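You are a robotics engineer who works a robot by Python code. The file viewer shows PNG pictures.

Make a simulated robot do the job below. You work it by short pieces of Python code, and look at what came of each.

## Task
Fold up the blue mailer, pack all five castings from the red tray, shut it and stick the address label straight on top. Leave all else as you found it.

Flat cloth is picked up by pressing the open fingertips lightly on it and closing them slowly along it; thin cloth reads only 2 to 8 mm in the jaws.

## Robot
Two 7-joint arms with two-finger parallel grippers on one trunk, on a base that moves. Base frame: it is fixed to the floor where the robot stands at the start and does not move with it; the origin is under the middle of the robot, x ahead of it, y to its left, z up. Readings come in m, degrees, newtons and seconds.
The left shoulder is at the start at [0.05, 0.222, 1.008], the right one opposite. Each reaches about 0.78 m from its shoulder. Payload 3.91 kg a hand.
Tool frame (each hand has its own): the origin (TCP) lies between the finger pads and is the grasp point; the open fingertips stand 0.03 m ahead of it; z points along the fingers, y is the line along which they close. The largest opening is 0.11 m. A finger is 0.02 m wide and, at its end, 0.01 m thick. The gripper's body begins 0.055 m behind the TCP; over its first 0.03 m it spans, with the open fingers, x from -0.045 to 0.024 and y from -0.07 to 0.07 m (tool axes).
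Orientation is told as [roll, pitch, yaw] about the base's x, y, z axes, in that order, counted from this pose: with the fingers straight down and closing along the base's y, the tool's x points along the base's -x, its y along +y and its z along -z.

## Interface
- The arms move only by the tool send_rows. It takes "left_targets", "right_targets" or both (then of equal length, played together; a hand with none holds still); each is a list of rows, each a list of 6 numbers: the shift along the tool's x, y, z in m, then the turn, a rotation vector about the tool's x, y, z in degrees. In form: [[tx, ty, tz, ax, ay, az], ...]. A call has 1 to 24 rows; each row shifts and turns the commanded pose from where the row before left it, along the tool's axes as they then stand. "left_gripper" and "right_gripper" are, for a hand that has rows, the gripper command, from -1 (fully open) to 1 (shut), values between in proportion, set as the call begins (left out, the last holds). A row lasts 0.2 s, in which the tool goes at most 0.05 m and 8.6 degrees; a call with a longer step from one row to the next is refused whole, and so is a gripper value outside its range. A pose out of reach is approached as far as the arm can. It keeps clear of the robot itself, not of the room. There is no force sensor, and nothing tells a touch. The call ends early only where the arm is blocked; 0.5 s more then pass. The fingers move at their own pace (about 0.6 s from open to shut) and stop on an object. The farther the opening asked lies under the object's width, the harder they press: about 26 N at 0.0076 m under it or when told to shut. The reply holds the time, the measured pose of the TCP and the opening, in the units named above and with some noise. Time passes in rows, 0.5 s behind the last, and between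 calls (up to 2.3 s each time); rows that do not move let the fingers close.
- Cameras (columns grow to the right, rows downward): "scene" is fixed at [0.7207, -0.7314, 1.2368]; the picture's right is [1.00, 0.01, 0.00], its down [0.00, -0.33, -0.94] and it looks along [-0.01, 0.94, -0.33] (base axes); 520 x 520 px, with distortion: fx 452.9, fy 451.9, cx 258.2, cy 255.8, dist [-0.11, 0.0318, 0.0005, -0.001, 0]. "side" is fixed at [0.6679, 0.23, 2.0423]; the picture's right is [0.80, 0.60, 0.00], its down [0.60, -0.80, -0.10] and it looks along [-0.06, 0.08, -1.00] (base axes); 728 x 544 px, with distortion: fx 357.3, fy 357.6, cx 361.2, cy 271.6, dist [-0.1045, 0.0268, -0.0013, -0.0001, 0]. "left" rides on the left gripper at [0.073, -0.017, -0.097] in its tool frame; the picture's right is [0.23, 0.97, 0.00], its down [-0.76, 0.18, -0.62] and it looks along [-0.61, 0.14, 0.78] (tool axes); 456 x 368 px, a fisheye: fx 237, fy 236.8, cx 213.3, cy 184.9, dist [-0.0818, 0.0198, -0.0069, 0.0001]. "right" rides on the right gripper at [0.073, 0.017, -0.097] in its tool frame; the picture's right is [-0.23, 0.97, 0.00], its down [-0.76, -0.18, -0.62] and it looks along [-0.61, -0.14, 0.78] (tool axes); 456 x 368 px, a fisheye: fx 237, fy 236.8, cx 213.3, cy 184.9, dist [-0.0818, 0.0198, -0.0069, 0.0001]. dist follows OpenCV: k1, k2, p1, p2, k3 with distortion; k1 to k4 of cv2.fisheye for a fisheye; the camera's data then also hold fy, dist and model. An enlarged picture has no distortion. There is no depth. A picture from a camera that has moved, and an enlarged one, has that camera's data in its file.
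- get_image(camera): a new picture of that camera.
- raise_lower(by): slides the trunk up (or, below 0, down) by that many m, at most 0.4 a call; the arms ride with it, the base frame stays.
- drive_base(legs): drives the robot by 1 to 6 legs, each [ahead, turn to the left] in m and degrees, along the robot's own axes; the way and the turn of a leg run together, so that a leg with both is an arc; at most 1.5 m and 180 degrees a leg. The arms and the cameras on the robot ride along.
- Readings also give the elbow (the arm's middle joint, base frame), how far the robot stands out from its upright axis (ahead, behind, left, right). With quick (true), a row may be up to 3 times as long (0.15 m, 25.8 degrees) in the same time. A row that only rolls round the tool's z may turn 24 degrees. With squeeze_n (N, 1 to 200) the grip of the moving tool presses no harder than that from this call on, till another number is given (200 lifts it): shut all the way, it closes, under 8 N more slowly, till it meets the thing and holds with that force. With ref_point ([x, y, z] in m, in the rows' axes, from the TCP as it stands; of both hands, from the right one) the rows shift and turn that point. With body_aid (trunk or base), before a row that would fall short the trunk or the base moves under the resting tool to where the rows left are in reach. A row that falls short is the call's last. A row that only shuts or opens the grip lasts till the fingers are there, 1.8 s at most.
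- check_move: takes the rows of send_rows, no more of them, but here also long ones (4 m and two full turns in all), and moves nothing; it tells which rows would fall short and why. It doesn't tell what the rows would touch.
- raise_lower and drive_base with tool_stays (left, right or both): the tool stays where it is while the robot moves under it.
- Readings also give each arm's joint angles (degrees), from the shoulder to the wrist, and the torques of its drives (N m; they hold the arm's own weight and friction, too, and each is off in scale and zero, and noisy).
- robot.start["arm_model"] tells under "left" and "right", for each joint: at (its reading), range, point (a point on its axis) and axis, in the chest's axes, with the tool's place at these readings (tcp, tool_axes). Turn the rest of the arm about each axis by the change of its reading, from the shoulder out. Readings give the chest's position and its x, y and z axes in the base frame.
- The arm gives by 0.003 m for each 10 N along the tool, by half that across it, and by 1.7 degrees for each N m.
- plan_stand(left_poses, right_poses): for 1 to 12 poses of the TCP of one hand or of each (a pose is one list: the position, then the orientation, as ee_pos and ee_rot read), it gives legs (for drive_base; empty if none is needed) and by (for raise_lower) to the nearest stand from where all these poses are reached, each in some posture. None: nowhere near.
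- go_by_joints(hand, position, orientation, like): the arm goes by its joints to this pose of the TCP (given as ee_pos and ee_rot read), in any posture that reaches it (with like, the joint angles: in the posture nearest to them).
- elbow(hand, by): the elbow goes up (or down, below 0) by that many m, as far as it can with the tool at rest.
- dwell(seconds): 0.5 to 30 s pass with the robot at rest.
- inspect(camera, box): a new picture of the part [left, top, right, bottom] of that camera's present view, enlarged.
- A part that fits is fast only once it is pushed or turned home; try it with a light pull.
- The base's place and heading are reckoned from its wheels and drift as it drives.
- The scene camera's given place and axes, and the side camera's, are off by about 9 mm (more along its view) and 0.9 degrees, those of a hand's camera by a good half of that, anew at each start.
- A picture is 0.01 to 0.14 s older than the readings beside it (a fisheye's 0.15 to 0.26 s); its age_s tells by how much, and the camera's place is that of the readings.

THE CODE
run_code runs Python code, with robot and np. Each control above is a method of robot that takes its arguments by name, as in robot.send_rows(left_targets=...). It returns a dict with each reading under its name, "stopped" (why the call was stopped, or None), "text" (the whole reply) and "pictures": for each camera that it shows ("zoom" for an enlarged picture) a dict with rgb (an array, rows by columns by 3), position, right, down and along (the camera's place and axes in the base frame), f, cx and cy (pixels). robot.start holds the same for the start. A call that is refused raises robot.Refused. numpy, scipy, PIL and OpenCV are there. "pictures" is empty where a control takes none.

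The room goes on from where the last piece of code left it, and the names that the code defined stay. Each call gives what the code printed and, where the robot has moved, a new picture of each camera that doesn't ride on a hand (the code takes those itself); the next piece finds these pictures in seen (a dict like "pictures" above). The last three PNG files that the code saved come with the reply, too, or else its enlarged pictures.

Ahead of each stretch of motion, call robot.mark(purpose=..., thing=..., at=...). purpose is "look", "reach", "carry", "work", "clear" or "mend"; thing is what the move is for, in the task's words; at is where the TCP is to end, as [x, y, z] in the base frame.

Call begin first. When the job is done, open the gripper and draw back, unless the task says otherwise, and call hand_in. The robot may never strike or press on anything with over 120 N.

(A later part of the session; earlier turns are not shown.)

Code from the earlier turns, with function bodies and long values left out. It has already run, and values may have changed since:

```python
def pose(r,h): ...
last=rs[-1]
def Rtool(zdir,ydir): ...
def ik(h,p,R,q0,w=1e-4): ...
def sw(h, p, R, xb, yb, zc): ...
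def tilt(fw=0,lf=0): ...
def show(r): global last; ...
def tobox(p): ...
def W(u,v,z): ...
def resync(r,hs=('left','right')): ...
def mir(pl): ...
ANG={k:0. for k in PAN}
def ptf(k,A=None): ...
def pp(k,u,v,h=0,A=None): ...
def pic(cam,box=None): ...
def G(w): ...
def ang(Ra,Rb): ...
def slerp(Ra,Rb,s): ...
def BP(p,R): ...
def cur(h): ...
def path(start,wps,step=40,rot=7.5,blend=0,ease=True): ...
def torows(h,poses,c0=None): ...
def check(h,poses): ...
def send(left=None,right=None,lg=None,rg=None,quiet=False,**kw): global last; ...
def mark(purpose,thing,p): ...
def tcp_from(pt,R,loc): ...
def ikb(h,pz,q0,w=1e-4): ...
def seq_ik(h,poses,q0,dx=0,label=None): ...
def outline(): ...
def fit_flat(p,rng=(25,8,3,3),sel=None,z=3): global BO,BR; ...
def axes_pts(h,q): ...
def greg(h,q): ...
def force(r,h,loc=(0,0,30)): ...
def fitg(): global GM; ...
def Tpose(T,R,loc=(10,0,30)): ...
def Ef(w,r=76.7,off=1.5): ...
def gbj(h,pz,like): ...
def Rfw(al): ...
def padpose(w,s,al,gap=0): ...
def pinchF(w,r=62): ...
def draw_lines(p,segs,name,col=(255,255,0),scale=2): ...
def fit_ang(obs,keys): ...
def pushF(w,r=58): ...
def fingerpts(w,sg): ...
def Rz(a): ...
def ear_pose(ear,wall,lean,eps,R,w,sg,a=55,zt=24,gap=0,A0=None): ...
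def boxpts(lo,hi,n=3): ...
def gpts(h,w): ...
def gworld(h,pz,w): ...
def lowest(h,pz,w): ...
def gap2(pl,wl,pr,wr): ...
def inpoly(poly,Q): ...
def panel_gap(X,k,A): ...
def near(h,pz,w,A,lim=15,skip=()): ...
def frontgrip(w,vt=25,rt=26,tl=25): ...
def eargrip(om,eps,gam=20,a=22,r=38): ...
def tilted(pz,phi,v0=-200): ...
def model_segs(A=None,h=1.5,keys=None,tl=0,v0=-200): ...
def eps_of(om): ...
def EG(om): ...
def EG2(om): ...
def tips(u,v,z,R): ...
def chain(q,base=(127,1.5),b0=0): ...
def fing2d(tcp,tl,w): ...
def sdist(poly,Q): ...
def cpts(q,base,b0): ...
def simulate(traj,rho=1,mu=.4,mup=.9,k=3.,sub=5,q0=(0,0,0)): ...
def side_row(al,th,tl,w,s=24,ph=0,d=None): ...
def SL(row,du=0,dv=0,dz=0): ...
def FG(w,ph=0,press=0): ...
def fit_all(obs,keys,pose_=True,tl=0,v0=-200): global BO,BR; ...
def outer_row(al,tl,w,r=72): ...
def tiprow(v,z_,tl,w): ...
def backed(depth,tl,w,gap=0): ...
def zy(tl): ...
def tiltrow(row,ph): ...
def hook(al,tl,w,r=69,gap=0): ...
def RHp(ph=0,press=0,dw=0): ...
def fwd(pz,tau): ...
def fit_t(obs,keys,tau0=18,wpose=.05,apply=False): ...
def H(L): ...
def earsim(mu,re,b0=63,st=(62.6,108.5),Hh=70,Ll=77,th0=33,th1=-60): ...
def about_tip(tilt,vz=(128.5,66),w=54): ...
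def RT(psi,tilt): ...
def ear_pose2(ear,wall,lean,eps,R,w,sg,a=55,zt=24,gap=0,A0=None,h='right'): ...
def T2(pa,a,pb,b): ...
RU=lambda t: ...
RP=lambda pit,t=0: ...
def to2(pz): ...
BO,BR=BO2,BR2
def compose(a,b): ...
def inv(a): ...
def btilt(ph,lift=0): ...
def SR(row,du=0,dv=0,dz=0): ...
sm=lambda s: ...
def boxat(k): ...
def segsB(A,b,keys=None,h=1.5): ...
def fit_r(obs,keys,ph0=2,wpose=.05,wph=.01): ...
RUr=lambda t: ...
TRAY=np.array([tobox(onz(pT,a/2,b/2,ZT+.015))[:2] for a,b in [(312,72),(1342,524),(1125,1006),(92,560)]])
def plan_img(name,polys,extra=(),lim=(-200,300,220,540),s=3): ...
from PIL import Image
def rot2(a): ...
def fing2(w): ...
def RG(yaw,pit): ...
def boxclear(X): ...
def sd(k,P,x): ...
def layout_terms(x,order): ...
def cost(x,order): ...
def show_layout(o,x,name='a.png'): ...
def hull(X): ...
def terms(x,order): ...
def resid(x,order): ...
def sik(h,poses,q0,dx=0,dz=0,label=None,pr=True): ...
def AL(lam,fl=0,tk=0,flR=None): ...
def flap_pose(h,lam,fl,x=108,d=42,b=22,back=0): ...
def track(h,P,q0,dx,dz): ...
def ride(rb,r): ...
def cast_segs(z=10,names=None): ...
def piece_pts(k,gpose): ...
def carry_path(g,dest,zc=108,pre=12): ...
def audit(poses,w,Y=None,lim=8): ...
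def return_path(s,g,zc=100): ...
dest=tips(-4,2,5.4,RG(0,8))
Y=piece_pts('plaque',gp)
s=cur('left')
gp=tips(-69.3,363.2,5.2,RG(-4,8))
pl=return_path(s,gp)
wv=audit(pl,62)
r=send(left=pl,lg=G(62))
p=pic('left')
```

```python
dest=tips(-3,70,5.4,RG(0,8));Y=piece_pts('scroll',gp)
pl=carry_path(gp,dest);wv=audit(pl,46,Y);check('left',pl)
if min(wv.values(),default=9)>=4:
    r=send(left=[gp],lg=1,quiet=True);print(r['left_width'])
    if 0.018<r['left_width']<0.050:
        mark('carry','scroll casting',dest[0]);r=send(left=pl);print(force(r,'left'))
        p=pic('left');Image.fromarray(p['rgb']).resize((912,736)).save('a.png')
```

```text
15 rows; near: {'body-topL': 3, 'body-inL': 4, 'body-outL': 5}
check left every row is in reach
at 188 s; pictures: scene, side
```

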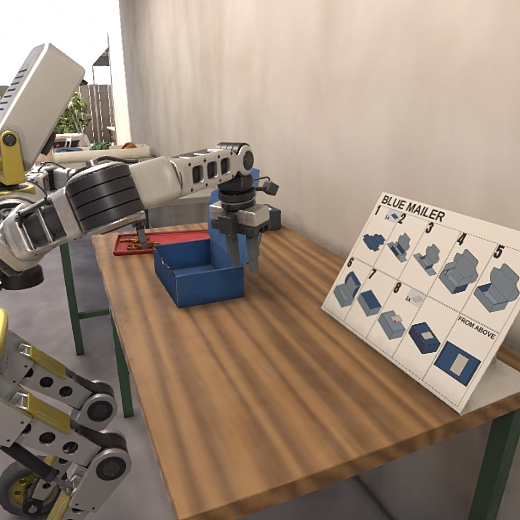

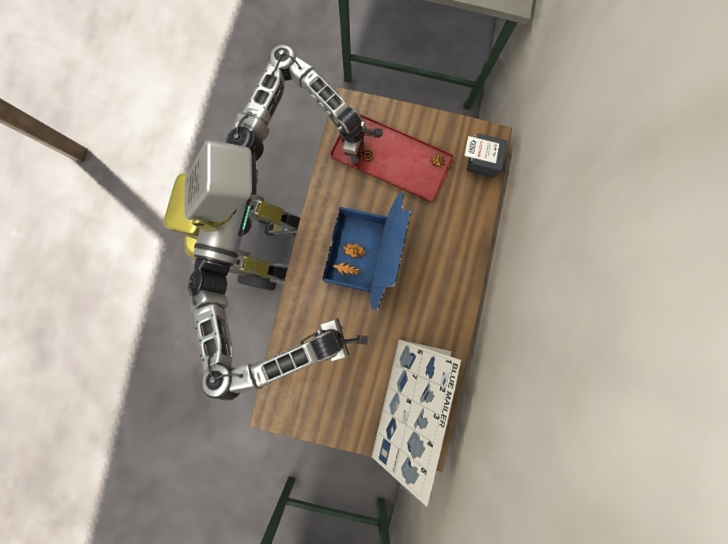

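```python
dest=tips(-3,68,5.4,RG(0,8))
pl=carry_path(gp,dest);wv=audit(pl,46,Y)
r=send(left=[gp],lg=1,quiet=True);print(r['left_width'])
if 0.018<r['left_width']<0.050:
    mark('carry','scroll casting',dest[0]);r=send(left=pl);print(force(r,'left'))
    p=pic('left');Image.fromarray(p['rgb']).resize((912,736)).save('a.png')
```

```text
15 rows; near: {'body-topL': 4, 'body-inL': 4, 'body-outL': 7}
0.0438
l err mm [1.1 1.9 1.5] deg [-0.2  0.4 -0.1] box [-6.1 69.9 36.6] w 0.0438 q [100.6, 27.2, -103.6, 103.7, -90.2, 77.3, 75.9] tq [11.66, 1.61, 8.79, -1.61, -0.17, -0.23, 0.04] elb [-128.  337.  272.]
r err mm [0.8 1.  0.7] deg [ 0.1  0.  -0.2] box [  21.6 -287.6  168.9] w 0.0361 q [128.7, 54.9, -117.9, 96.6, -69.5, 84.5, 7.2] tq [10.29, -4.28, 5.74, -2.05, 0.0, -0.21, -0.02] elb [-240. -460.  336.]
clock: 192.6 | left joints allow a turn about the tool's z of: [240.0, -90.0] | robot x, y, heading: [0.1278, 0.1815, 24.7] | chest position: [0.1336, 0.1805, 1.009] | stopped: None
(array([-0.3,  0.5, -1.1]), array([ 0.84, -1.31, -0.97,  0.54, -0.09,  0.05, -0.04]))
at 193 s; pictures: scene, side, a.png
```

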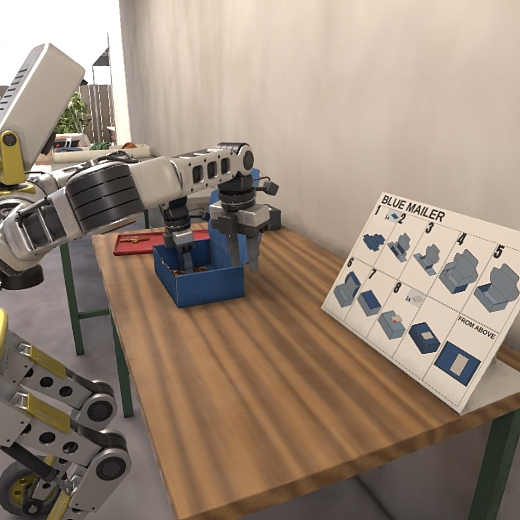

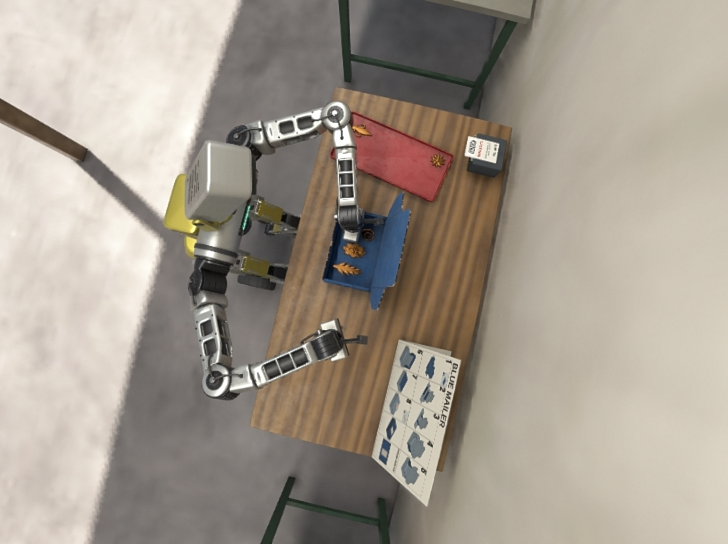

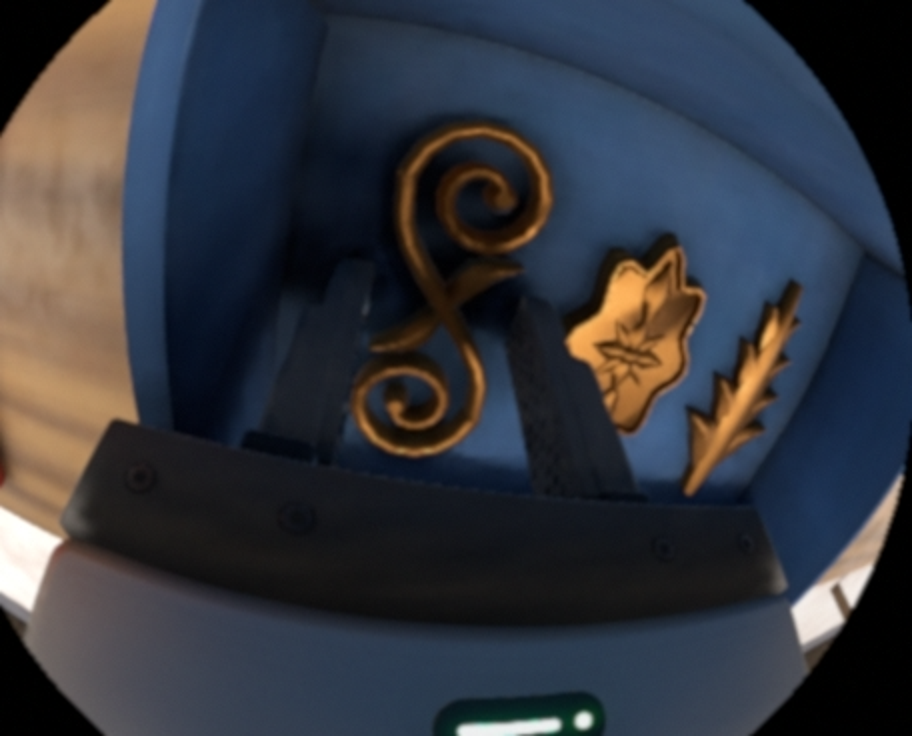

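```python
s=cur('left');gp=tips(-85.5,448.8,5.2,RG(-11.3,8))
pl=return_path(s,gp);wv=audit(pl,52);check('left',pl)
print([np.round(a[0]).astype(int).tolist() for a in pl])
k=next(i for i,a in enumerate(pl) if a[0][1]>400)
mark('reach','spear casting',gp[0])
r=send(left=pl[:k+1],lg=G(52),quiet=True)
p=pic('left');draw_lines(p,cast_segs(7,['spear']),'b.png',col=(0,255,255))
r=send(left=pl[k+1:],lg=G(68));print(force(r,'left'))
p=pic('left');draw_lines(p,cast_segs(7,['spear']),'a.png',col=(0,255,255))
Image.fromarray(pic('side',[300,190,420,310])['rgb']).save('c.png')
```

```text
17 rows; near: {'body-outL': 7, 'body-topL': 4, 'body-inL': 4}
check left every row is in reach
[[-7, 68, 35], [-8, 68, 45], [-9, 68, 70], [-11, 72, 100], [-12, 92, 123], [-16, 129, 130], [-20, 171, 130], [-27, 213, 126], [-38, 253, 118], [-49, 293, 110], [-61, 333, 101], [-72, 373, 92], [-83, 413, 84], [-90, 441, 70], [-91, 449, 51], [-90, 450, 39], [-90, 450, 35]]
l err mm [-0.1 -0.3  1.7] deg [-0.1  0.1  0.3] box [-89.7 449.4  36.6] w 0.0676 q [99.6, 93.8, -99.8, 110.1, -91.3, 82.1, 5.1] tq [5.04, -0.36, 8.52, -0.17, 0.02, -0.27, 0.05] elb [-396.  516.  227.]
r err mm [0.7 1.  0.7] deg [ 0.1  0.  -0.2] box [  21.4 -287.6  168.9] w 0.0361 q [128.7, 54.9, -117.9, 96.6, -69.5, 84.5, 7.2] tq [10.47, -4.21, 5.54, -2.15, -0.04, -0.2, -0.04] elb [-243. -461.  340.]
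clock: 197.9 | left joints allow a turn about the tool's z of: [170.0, -160.0] | robot x, y, heading: [0.1278, 0.1815, 24.7] | chest position: [0.1336, 0.1804, 1.0092] | stopped: None
(array([-0.1, -0.2,  1.1]), array([ 1.49, -1.07, -1.42,  0.18, -0.08,  0.1 , -0.05]))
at 198 s; pictures: scene, side, b.png, a.png, c.png
```

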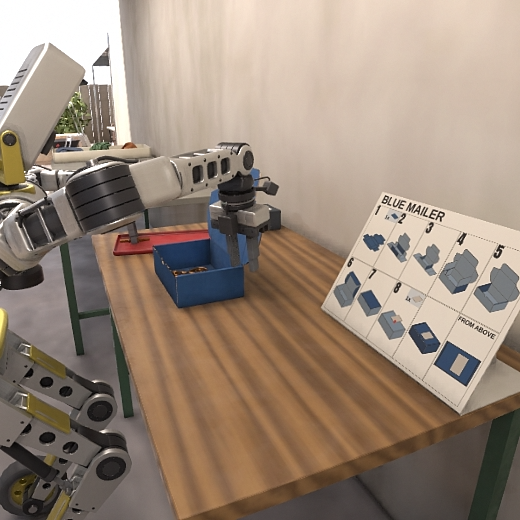

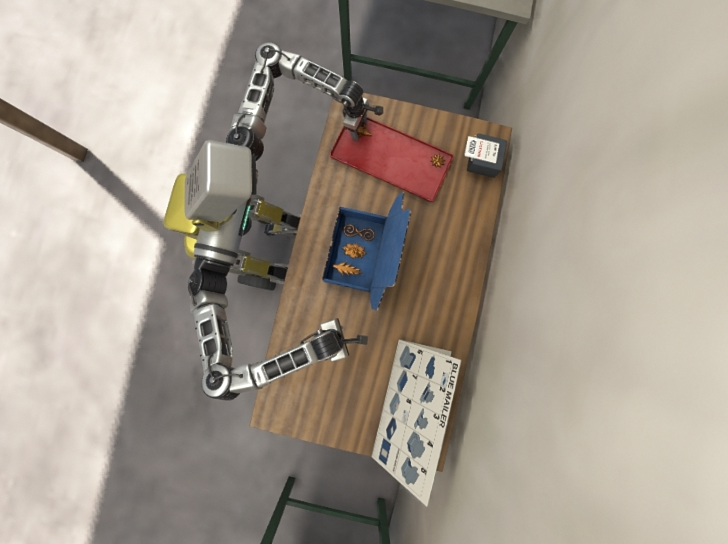

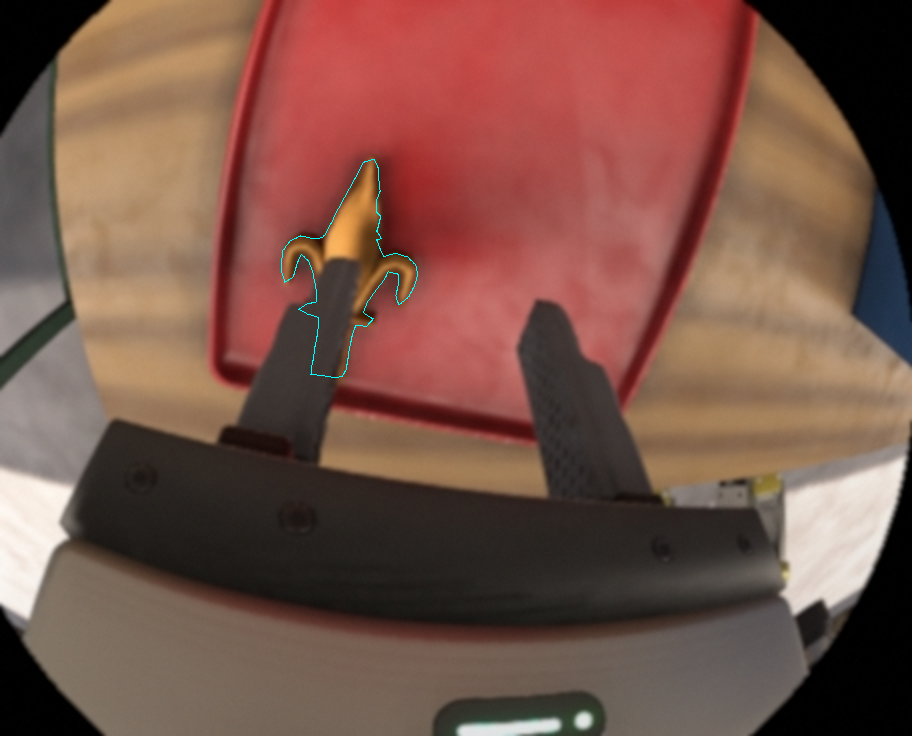

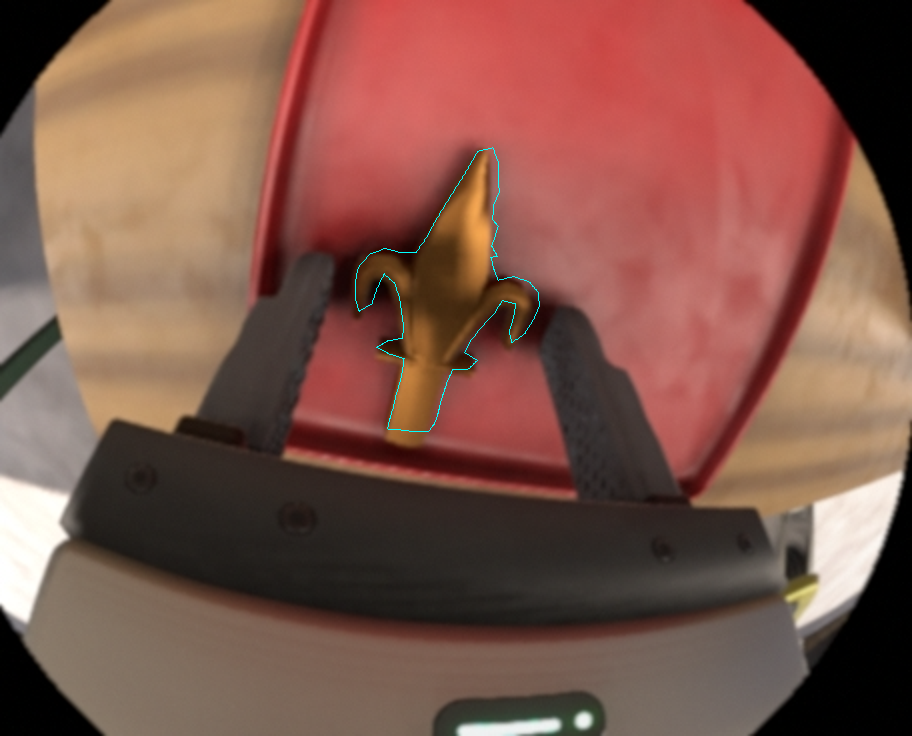

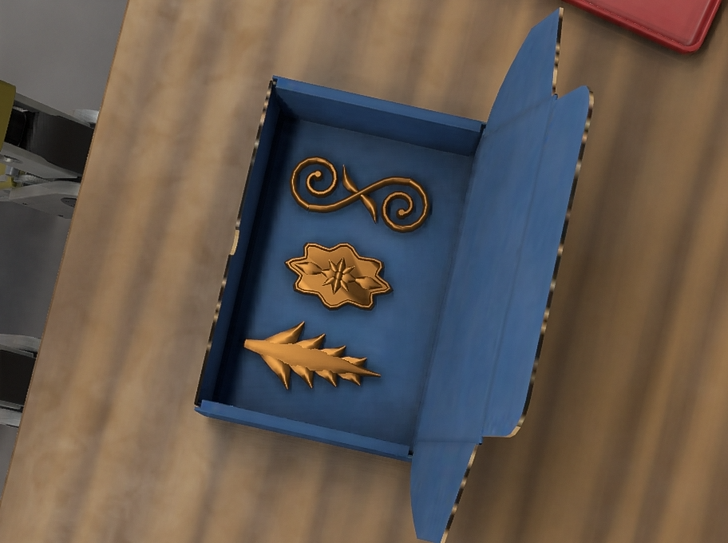

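```python
gp=tips(-85.5,448.8,4.2,RG(-11.3,8))
dest=tips(-2,65,14.5,RG(0,8));Y=piece_pts('spear',gp)
pl=carry_path(gp,dest);wv=audit(pl,56,Y);check('left',pl)
r=send(left=[gp],lg=1,quiet=True);print(r['left_width'],tobox(pose(r,'left')[0]))
if 0.045<r['left_width']<0.060:
    mark('carry','spear casting',dest[0]);r=send(left=pl);print(force(r,'left'))
    p=pic('left');Image.fromarray(p['rgb']).resize((912,736)).save('a.png')
```

```text
17 rows; near: {}
check left every row is in reach
0.0535 [-89.7224 448.8225  36.6   ]
l err mm [0.  1.7 1. ] deg [0.1 0.2 0.1] box [-6.2 66.7 45.2] w 0.0535 q [98.1, 27.2, -98.5, 103.5, -91.7, 81.9, 76.3] tq [12.28, 1.59, 9.08, -1.33, -0.16, -0.14, 0.06] elb [-125.  336.  264.]
r err mm [0.7 1.1 0.6] deg [ 0.1  0.  -0.2] box [  21.5 -287.6  168.8] w 0.0361 q [128.8, 54.8, -117.9, 96.5, -69.4, 84.6, 7.1] tq [10.41, -4.42, 5.6, -2.0, -0.01, -0.21, -0.02] elb [-240. -460.  335.]
clock: 203.1 | left joints allow a turn about the tool's z of: [240.0, -90.0] | robot x, y, heading: [0.1278, 0.1815, 24.7] | chest position: [0.1328, 0.1804, 1.0074] | stopped: None
(array([ 0. ,  0.1, -2.5]), array([ 0.7 , -1.26, -0.84,  0.49, -0.09,  0.07, -0.06]))
at 203 s; pictures: scene, side, a.png
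```

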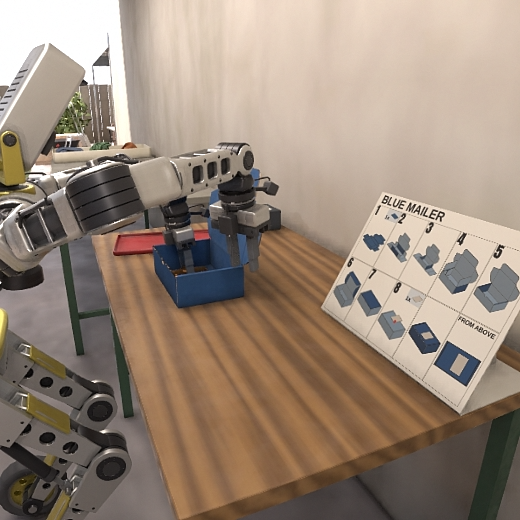

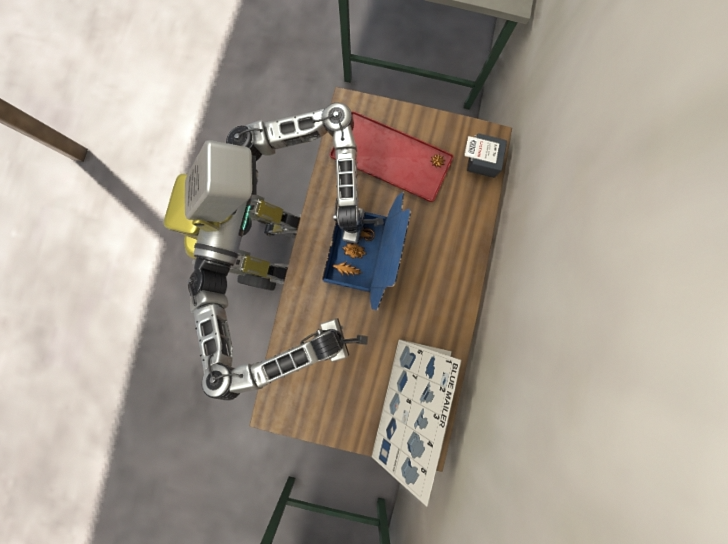

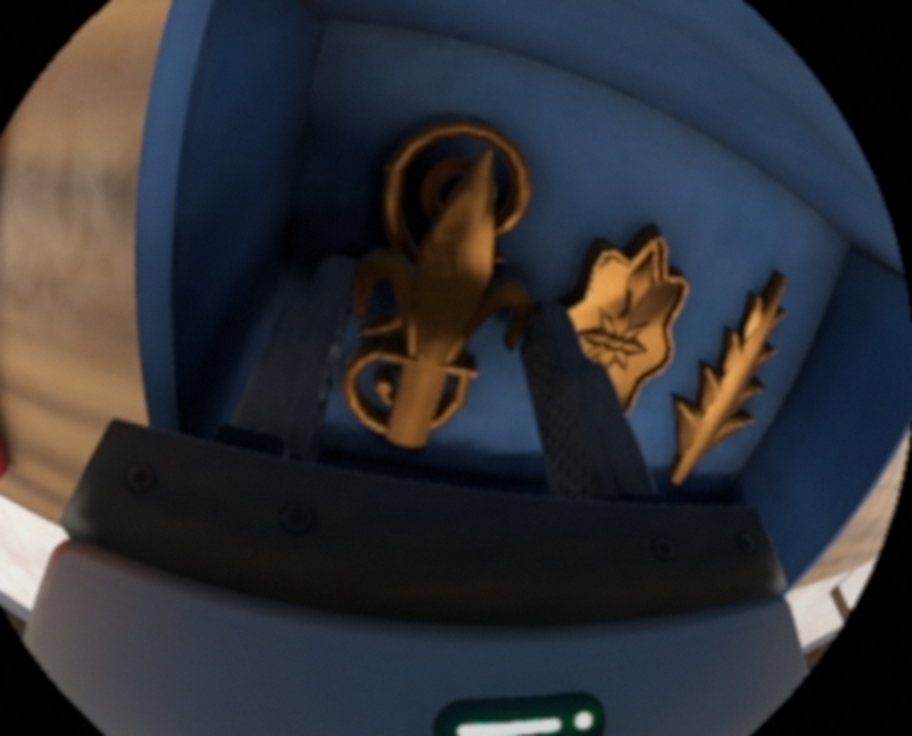

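```python
s=cur('left');q0=last['left_joint angles']
for pit in(10,12,14,16): sik('left',[tips(223,399.6,6,RG(16,pit)),tips(218,396,50,RG(16,pit))],[92,33,-101,34,-86,67,18],label=[pit,pit])
PS=13
gp=tips(220.3+3*np.cos(np.radians(16)),398.8+3*np.sin(np.radians(16)),5.4,RG(16,PS))
pl=return_path(s,gp);wv=audit(pl,62);check('left',pl)
print([np.round(a[0]).astype(int).tolist() for a in pl])
```

```text
10 [  90.   20. -101.    8.  -80.   75.    4.] 13.6 [-110.  302.  224.]
  10 [ 94.  20. -97.   8. -85.  81.   4.] 10.4 [-110.  301.  246.]
  12 [  90.   20. -100.    8.  -81.   75.    4.] 8.5 [-110.  302.  223.]
  12 [ 94.  20. -98.   8. -84.  80.   4.] 5.3 [-110.  300.  246.]
  14 [ 90.  20. -99.   8. -82.  74.   4.] 3.4 [-110.  302.  223.]
  14 [ 94.  20. -99.   8. -83.  79.   4.] 0.2 [-110.  301.  245.]
  16 [ 91.  25. -99.  18. -84.  72.   9.] 0.0 [-118.  327.  226.]
  16 [  96.   28. -100.   26.  -85.   76.   13.] 0.0 [-127.  343.  251.]
18 rows; near: {'body-topL': 7, 'body-inL': 7, 'fing-topL': 7, 'fing-inL': 7}
check left left hand would fall short: row 15, 16 (row 15: the arm is stretched; short by 0.004 m and 0.0 degrees; no clear posture reaches the last pose from here; it does with the base 0.1 m ahead and 0.0 to the left; it does with the tool turned by [30.0, -3.0, 5.0] degrees about the base axes; with body_aid the robot looks for a place from which the rows are in reach)
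[[-6, 65, 44], [-7, 65, 53], [-9, 65, 77], [-10, 71, 106], [-7, 94, 125], [0, 130, 130], [9, 170, 130], [25, 205, 127], [51, 235, 120], [79, 263, 112], [108, 291, 105], [137, 319, 97], [166, 347, 90], [194, 374, 82], [211, 392, 67], [216, 397, 49], [216, 398, 38], [217, 398, 35]]
at 203 s; pictures: scene, side
```

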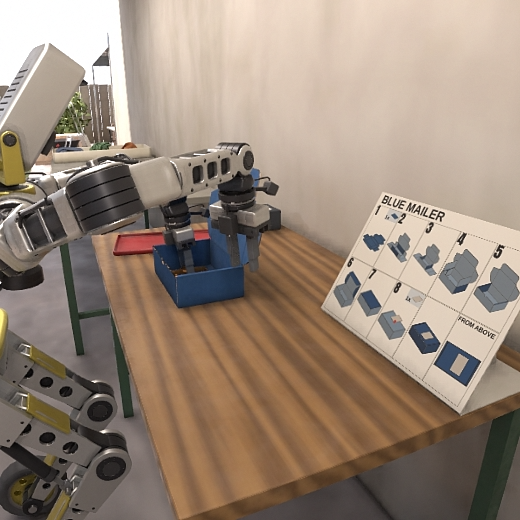

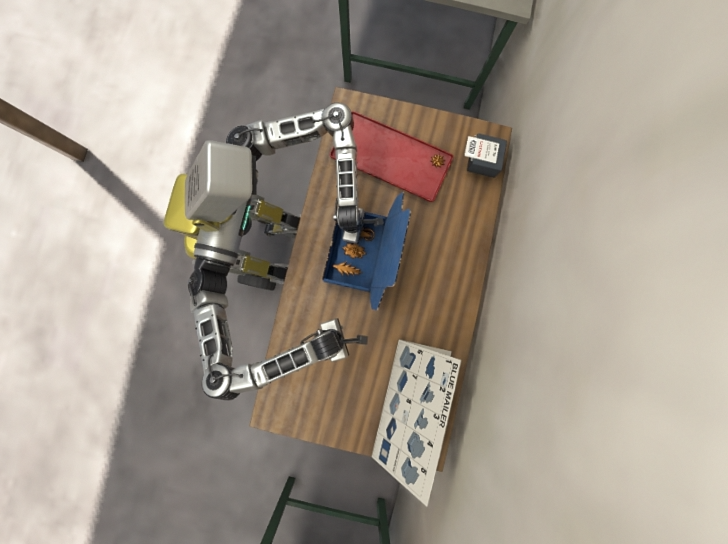

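```python
PS=18
gp=tips(220.3+3*np.cos(np.radians(16)),398.8+3*np.sin(np.radians(16)),6.0,RG(16,PS))
pl=return_path(s,gp);wv=audit(pl,62)
txt=robot.check_move(left_targets=torows('left',pl))['text'];print(txt[:300])
if 'every row' in txt:
    mark('reach','star casting',gp[0])
    r=send(left=pl,lg=G(62));print(force(r,'left'))
    p=pic('left');draw_lines(p,cast_segs(7,['star']),'a.png',col=(0,255,255))
    Image.fromarray(pic('side',[300,190,420,310])['rgb']).save('c.png')
```

```text
18 rows; near: {'body-topL': 7, 'body-inL': 7, 'fing-topL': 7, 'fing-inL': 7}
every row is in reach
l err mm [0.3 0.5 7.4] deg [0.5 0.2 0. ] box [214.6 397.5  41.9] w 0.0617 q [89.8, 29.3, -93.1, 26.9, -92.1, 71.1, 14.2] tq [9.71, 0.62, 2.15, -1.22, 0.18, -0.9, 0.08] elb [-127.  347.  228.]
r err mm [-1.   0.6  1.3] deg [ 0.1 -0.2  0.1] box [  19.7 -288.1  169.5] w 0.0361 q [128.5, 54.9, -118.0, 96.8, -69.7, 84.2, 7.2] tq [9.84, -3.9, 5.63, -1.86, -0.04, -0.26, -0.02] elb [-241. -459.  337.]
clock: 207.3 | left joints allow a turn about the tool's z of: [180.0, -150.0] | robot x, y, heading: [0.1277, 0.1815, 24.7] | chest position: [0.1315, 0.1795, 1.0111] | stopped: None
(array([-6.6, -1.4, 13.5]), array([ 0.04, -0.95, -0.24,  0.9 , -0.26,  0.05, -0.08]))
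at 207 s; pictures: scene, side, a.png, c.png
```

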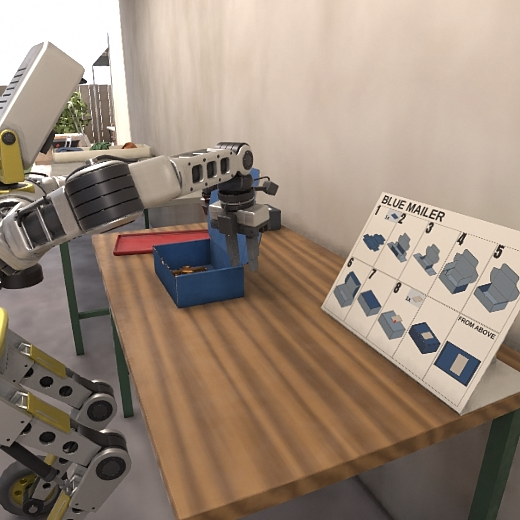

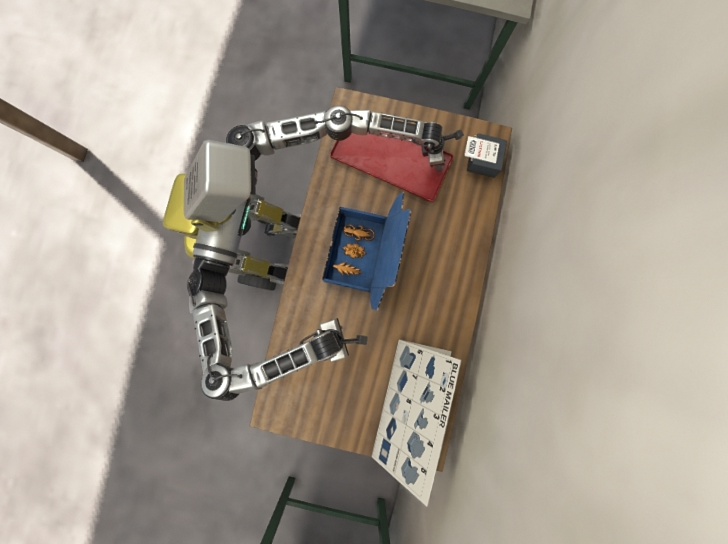

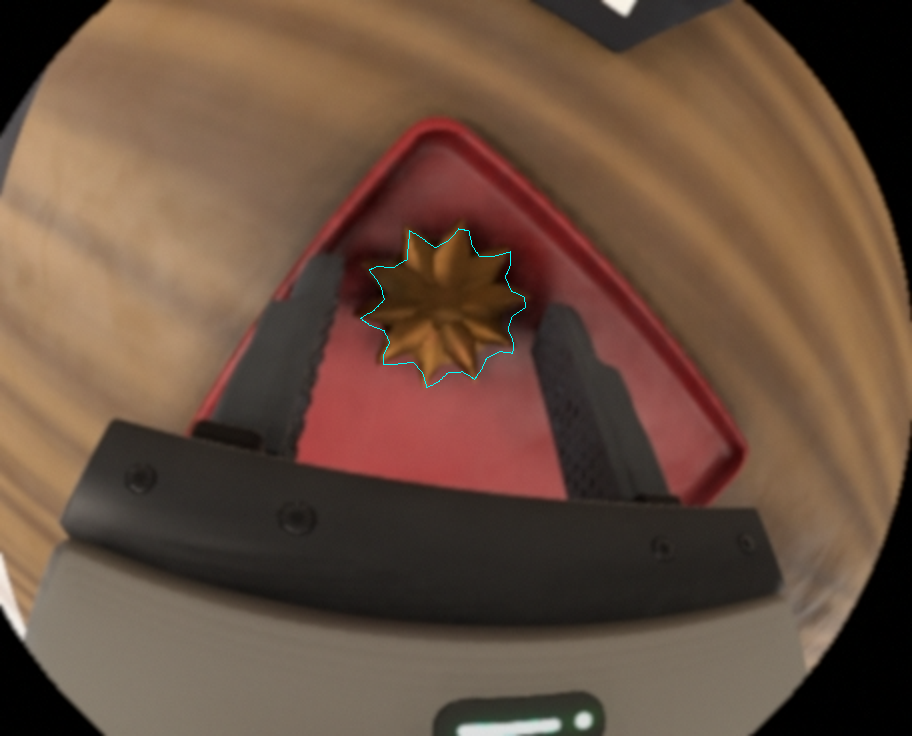

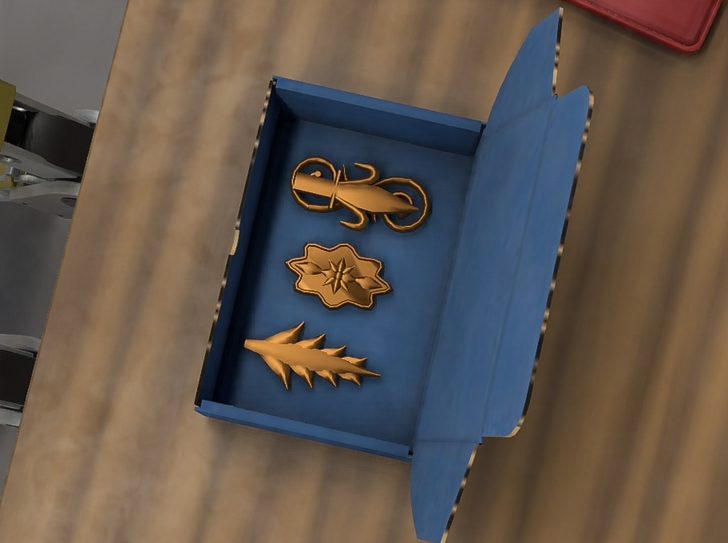

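```python
pz=pic('left',[140,40,290,210]);pm=(tobox(pose(last,'left')[0]),BR.T@pose(last,'left')[1])
def fsegs(pm,w):
    S=[]
    for sg in(1,-1):
        c=[pm[0]+pm[1]@np.array([x,sg*y,30]) for x,y in((-10,w/2),(10,w/2),(10,w/2+10),(-10,w/2+10))];print(np.round(c,1).tolist())
        c=[W(*a) for a in c];S+=list(zip(c,c[1:]+c[:1]))
    return S
T=np.array(TRAY)[:,:2];tr=[W(a,b,16) for a,b in T]
draw_lines(pz,cast_segs(7,['star'])+fsegs(pm,61.7)+list(zip(tr,tr[1:]+tr[:1])),'a.png',col=(0,255,255),scale=1);print(pz['rgb'].shape)
Image.fromarray(pz['rgb']).save('b.png')
```

```text
[[222.8, 368.1, 10.0], [241.1, 373.3, 16.2], [243.9, 363.7, 16.1], [225.6, 358.5, 9.9]]
[[205.7, 427.4, 10.6], [224.0, 432.6, 16.8], [221.3, 442.2, 16.9], [203.0, 437.0, 10.7]]
(456, 456, 3)
at 207 s; pictures: a.png, b.png
```

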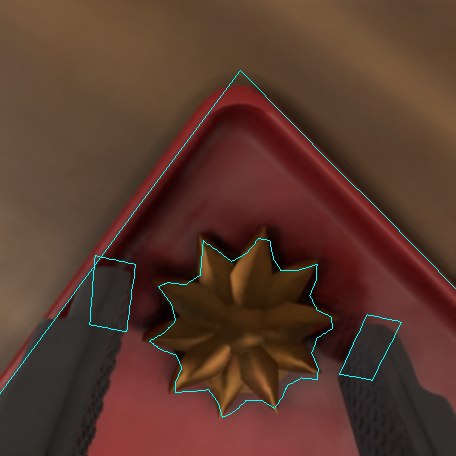

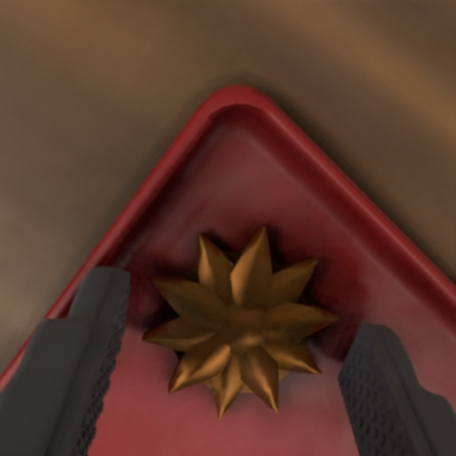

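```python
d16=np.array([np.cos(np.radians(16)),np.sin(np.radians(16)),0])
g2=(gp[0]-2*d16+[0.3,0.3,0],gp[1])
mark('mend','star casting',g2[0])
r=send(left=[(g2[0]+[0,0,10],g2[1])],quiet=True)
r=send(left=[(g2[0]+[0,0,10],g2[1]),(g2[0]+[0,0,4],g2[1]),g2],lg=G(54));print(force(r,'left'))
pz=pic('left',[140,40,290,210]);Image.fromarray(pz['rgb']).save('b.png')
```

```text
l err mm [ 1.2 -1.9 -0. ] deg [ 0.2  0.3 -0. ] box [213.8 394.9  34.5] w 0.0535 q [89.5, 30.4, -93.1, 29.2, -92.1, 70.8, 15.4] tq [14.31, 1.03, 4.11, -0.89, -0.04, -0.56, 0.03] elb [-129.  350.  225.]
r err mm [0.7 0.9 0.4] deg [ 0.1 -0.1 -0.1] box [  21.5 -287.8  168.6] w 0.0361 q [128.5, 54.9, -118.0, 96.8, -69.6, 84.2, 7.2] tq [10.26, -4.21, 5.84, -2.12, -0.06, -0.19, -0.05] elb [-241. -459.  337.]
clock: 209.1 | left joints allow a turn about the tool's z of: [180.0, -150.0] | robot x, y, heading: [0.1278, 0.1815, 24.7] | chest position: [0.1317, 0.1801, 1.0112] | stopped: None
(array([-2.1, -0.8,  4.1]), array([ 0.25, -0.85, -0.98,  0.38, -0.15,  0.03, -0.03]))
at 209 s; pictures: scene, side, b.png
```

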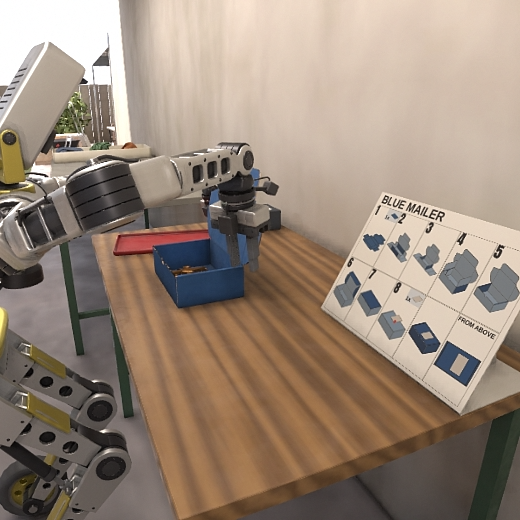

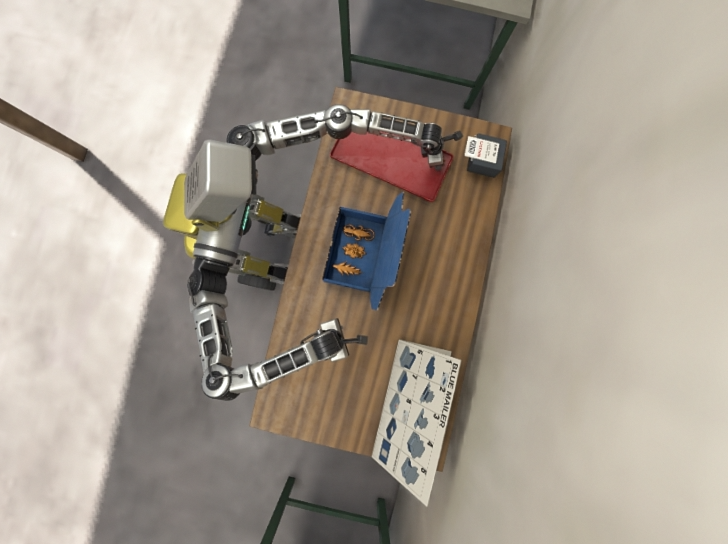

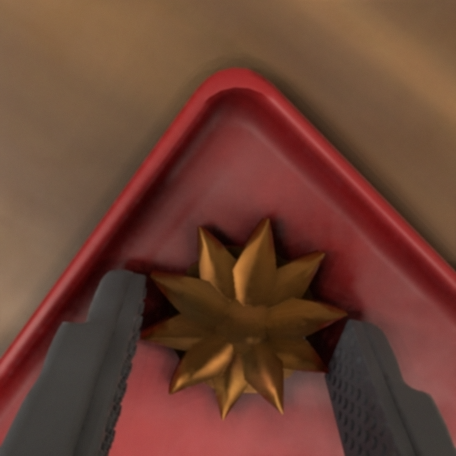

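```python
gp=g2
dest=tips(6,-30,15.5,RG(0,PS));Y=piece_pts('star',gp)
pl=carry_path(gp,dest);wv=audit(pl,52,Y)
txt=robot.check_move(left_targets=torows('left',pl))['text'];print(txt[:300])
if 'every row' in txt and min(wv.values(),default=9)>=4:
    mark('reach','star casting',gp[0])
    r=send(left=[gp],lg=1,quiet=True);print(r['left_width'],tobox(pose(r,'left')[0]))
    if 0.044<r['left_width']<0.054:
        mark('carry','star casting',dest[0]);r=send(left=pl);print(force(r,'left'))
        p=pic('left');Image.fromarray(p['rgb']).resize((912,736)).save('a.png')
```

```text
20 rows; near: {}
every row is in reach
0.0528 [213.7523 394.9633  34.5   ]
l err mm [-0.7 -0.8  1.6] deg [ 0.2  0.3 -0.1] box [ -3.9 -30.8  45.6] w 0.0528 q [98.4, 9.9, -99.3, 97.1, -100.6, 80.5, 88.4] tq [11.4, 1.22, 8.41, -2.16, -0.35, -0.15, 0.07] elb [-102.  252.  267.]
r err mm [0.7 0.9 0.4] deg [ 0.1 -0.1 -0.1] box [  21.5 -287.8  168.6] w 0.0361 q [128.7, 54.9, -117.9, 96.6, -69.5, 84.5, 7.2] tq [10.01, -4.17, 5.6, -2.03, -0.05, -0.2, -0.05] elb [-242. -457.  338.]
clock: 214.1 | left joints allow a turn about the tool's z of: [260.0, -100.0] | robot x, y, heading: [0.1278, 0.1815, 24.7] | chest position: [0.1312, 0.1807, 1.0088] | stopped: None
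(array([-0.5,  0.6, -0.2]), array([ 0.51, -0.5 , -0.78,  1.07, -0.11,  0.01, -0.07]))
at 214 s; pictures: scene, side, a.png
```

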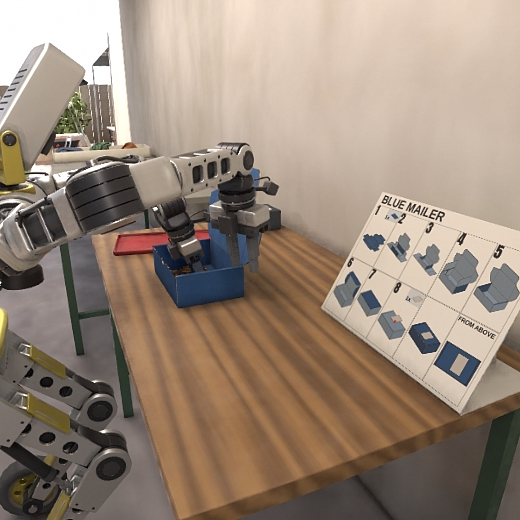

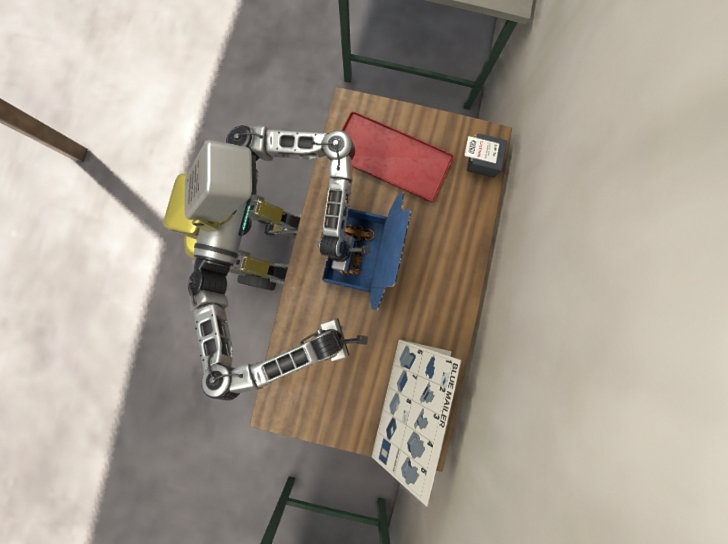

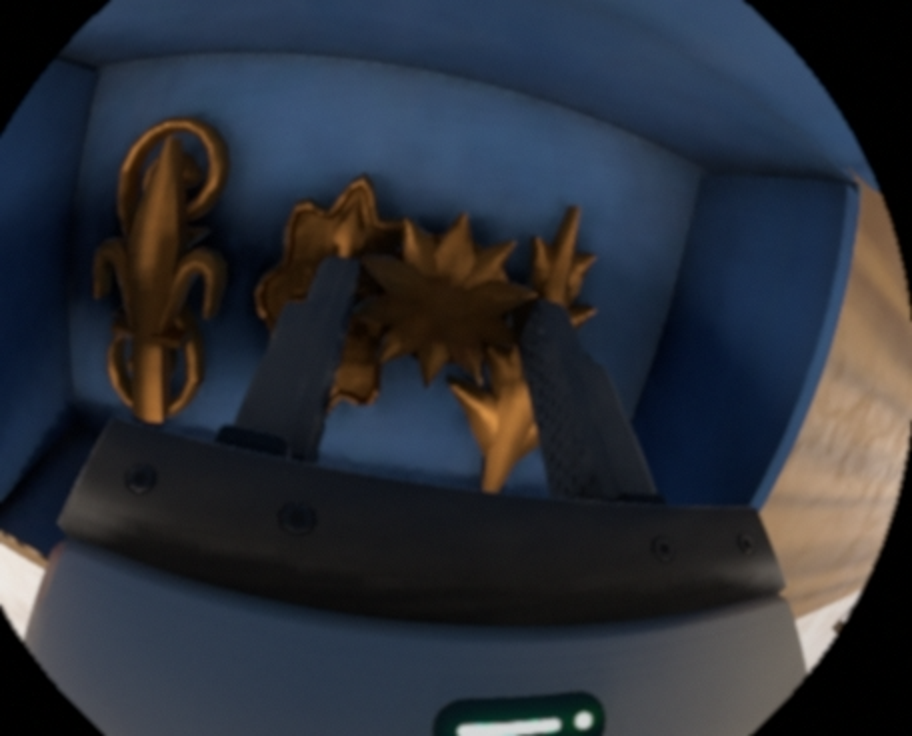

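```python
ps=pic('side',[340,185,450,320]);pc=pic('scene',[140,150,300,320])
draw_lines(ps,model_segs(ANG),'a.png',scale=2);draw_lines(pc,model_segs(ANG),'b.png',scale=2)
p=pic('right');draw_lines(p,model_segs(ANG),'c.png',scale=2)
```

```text
at 214 s; pictures: a.png, b.png, c.png
```

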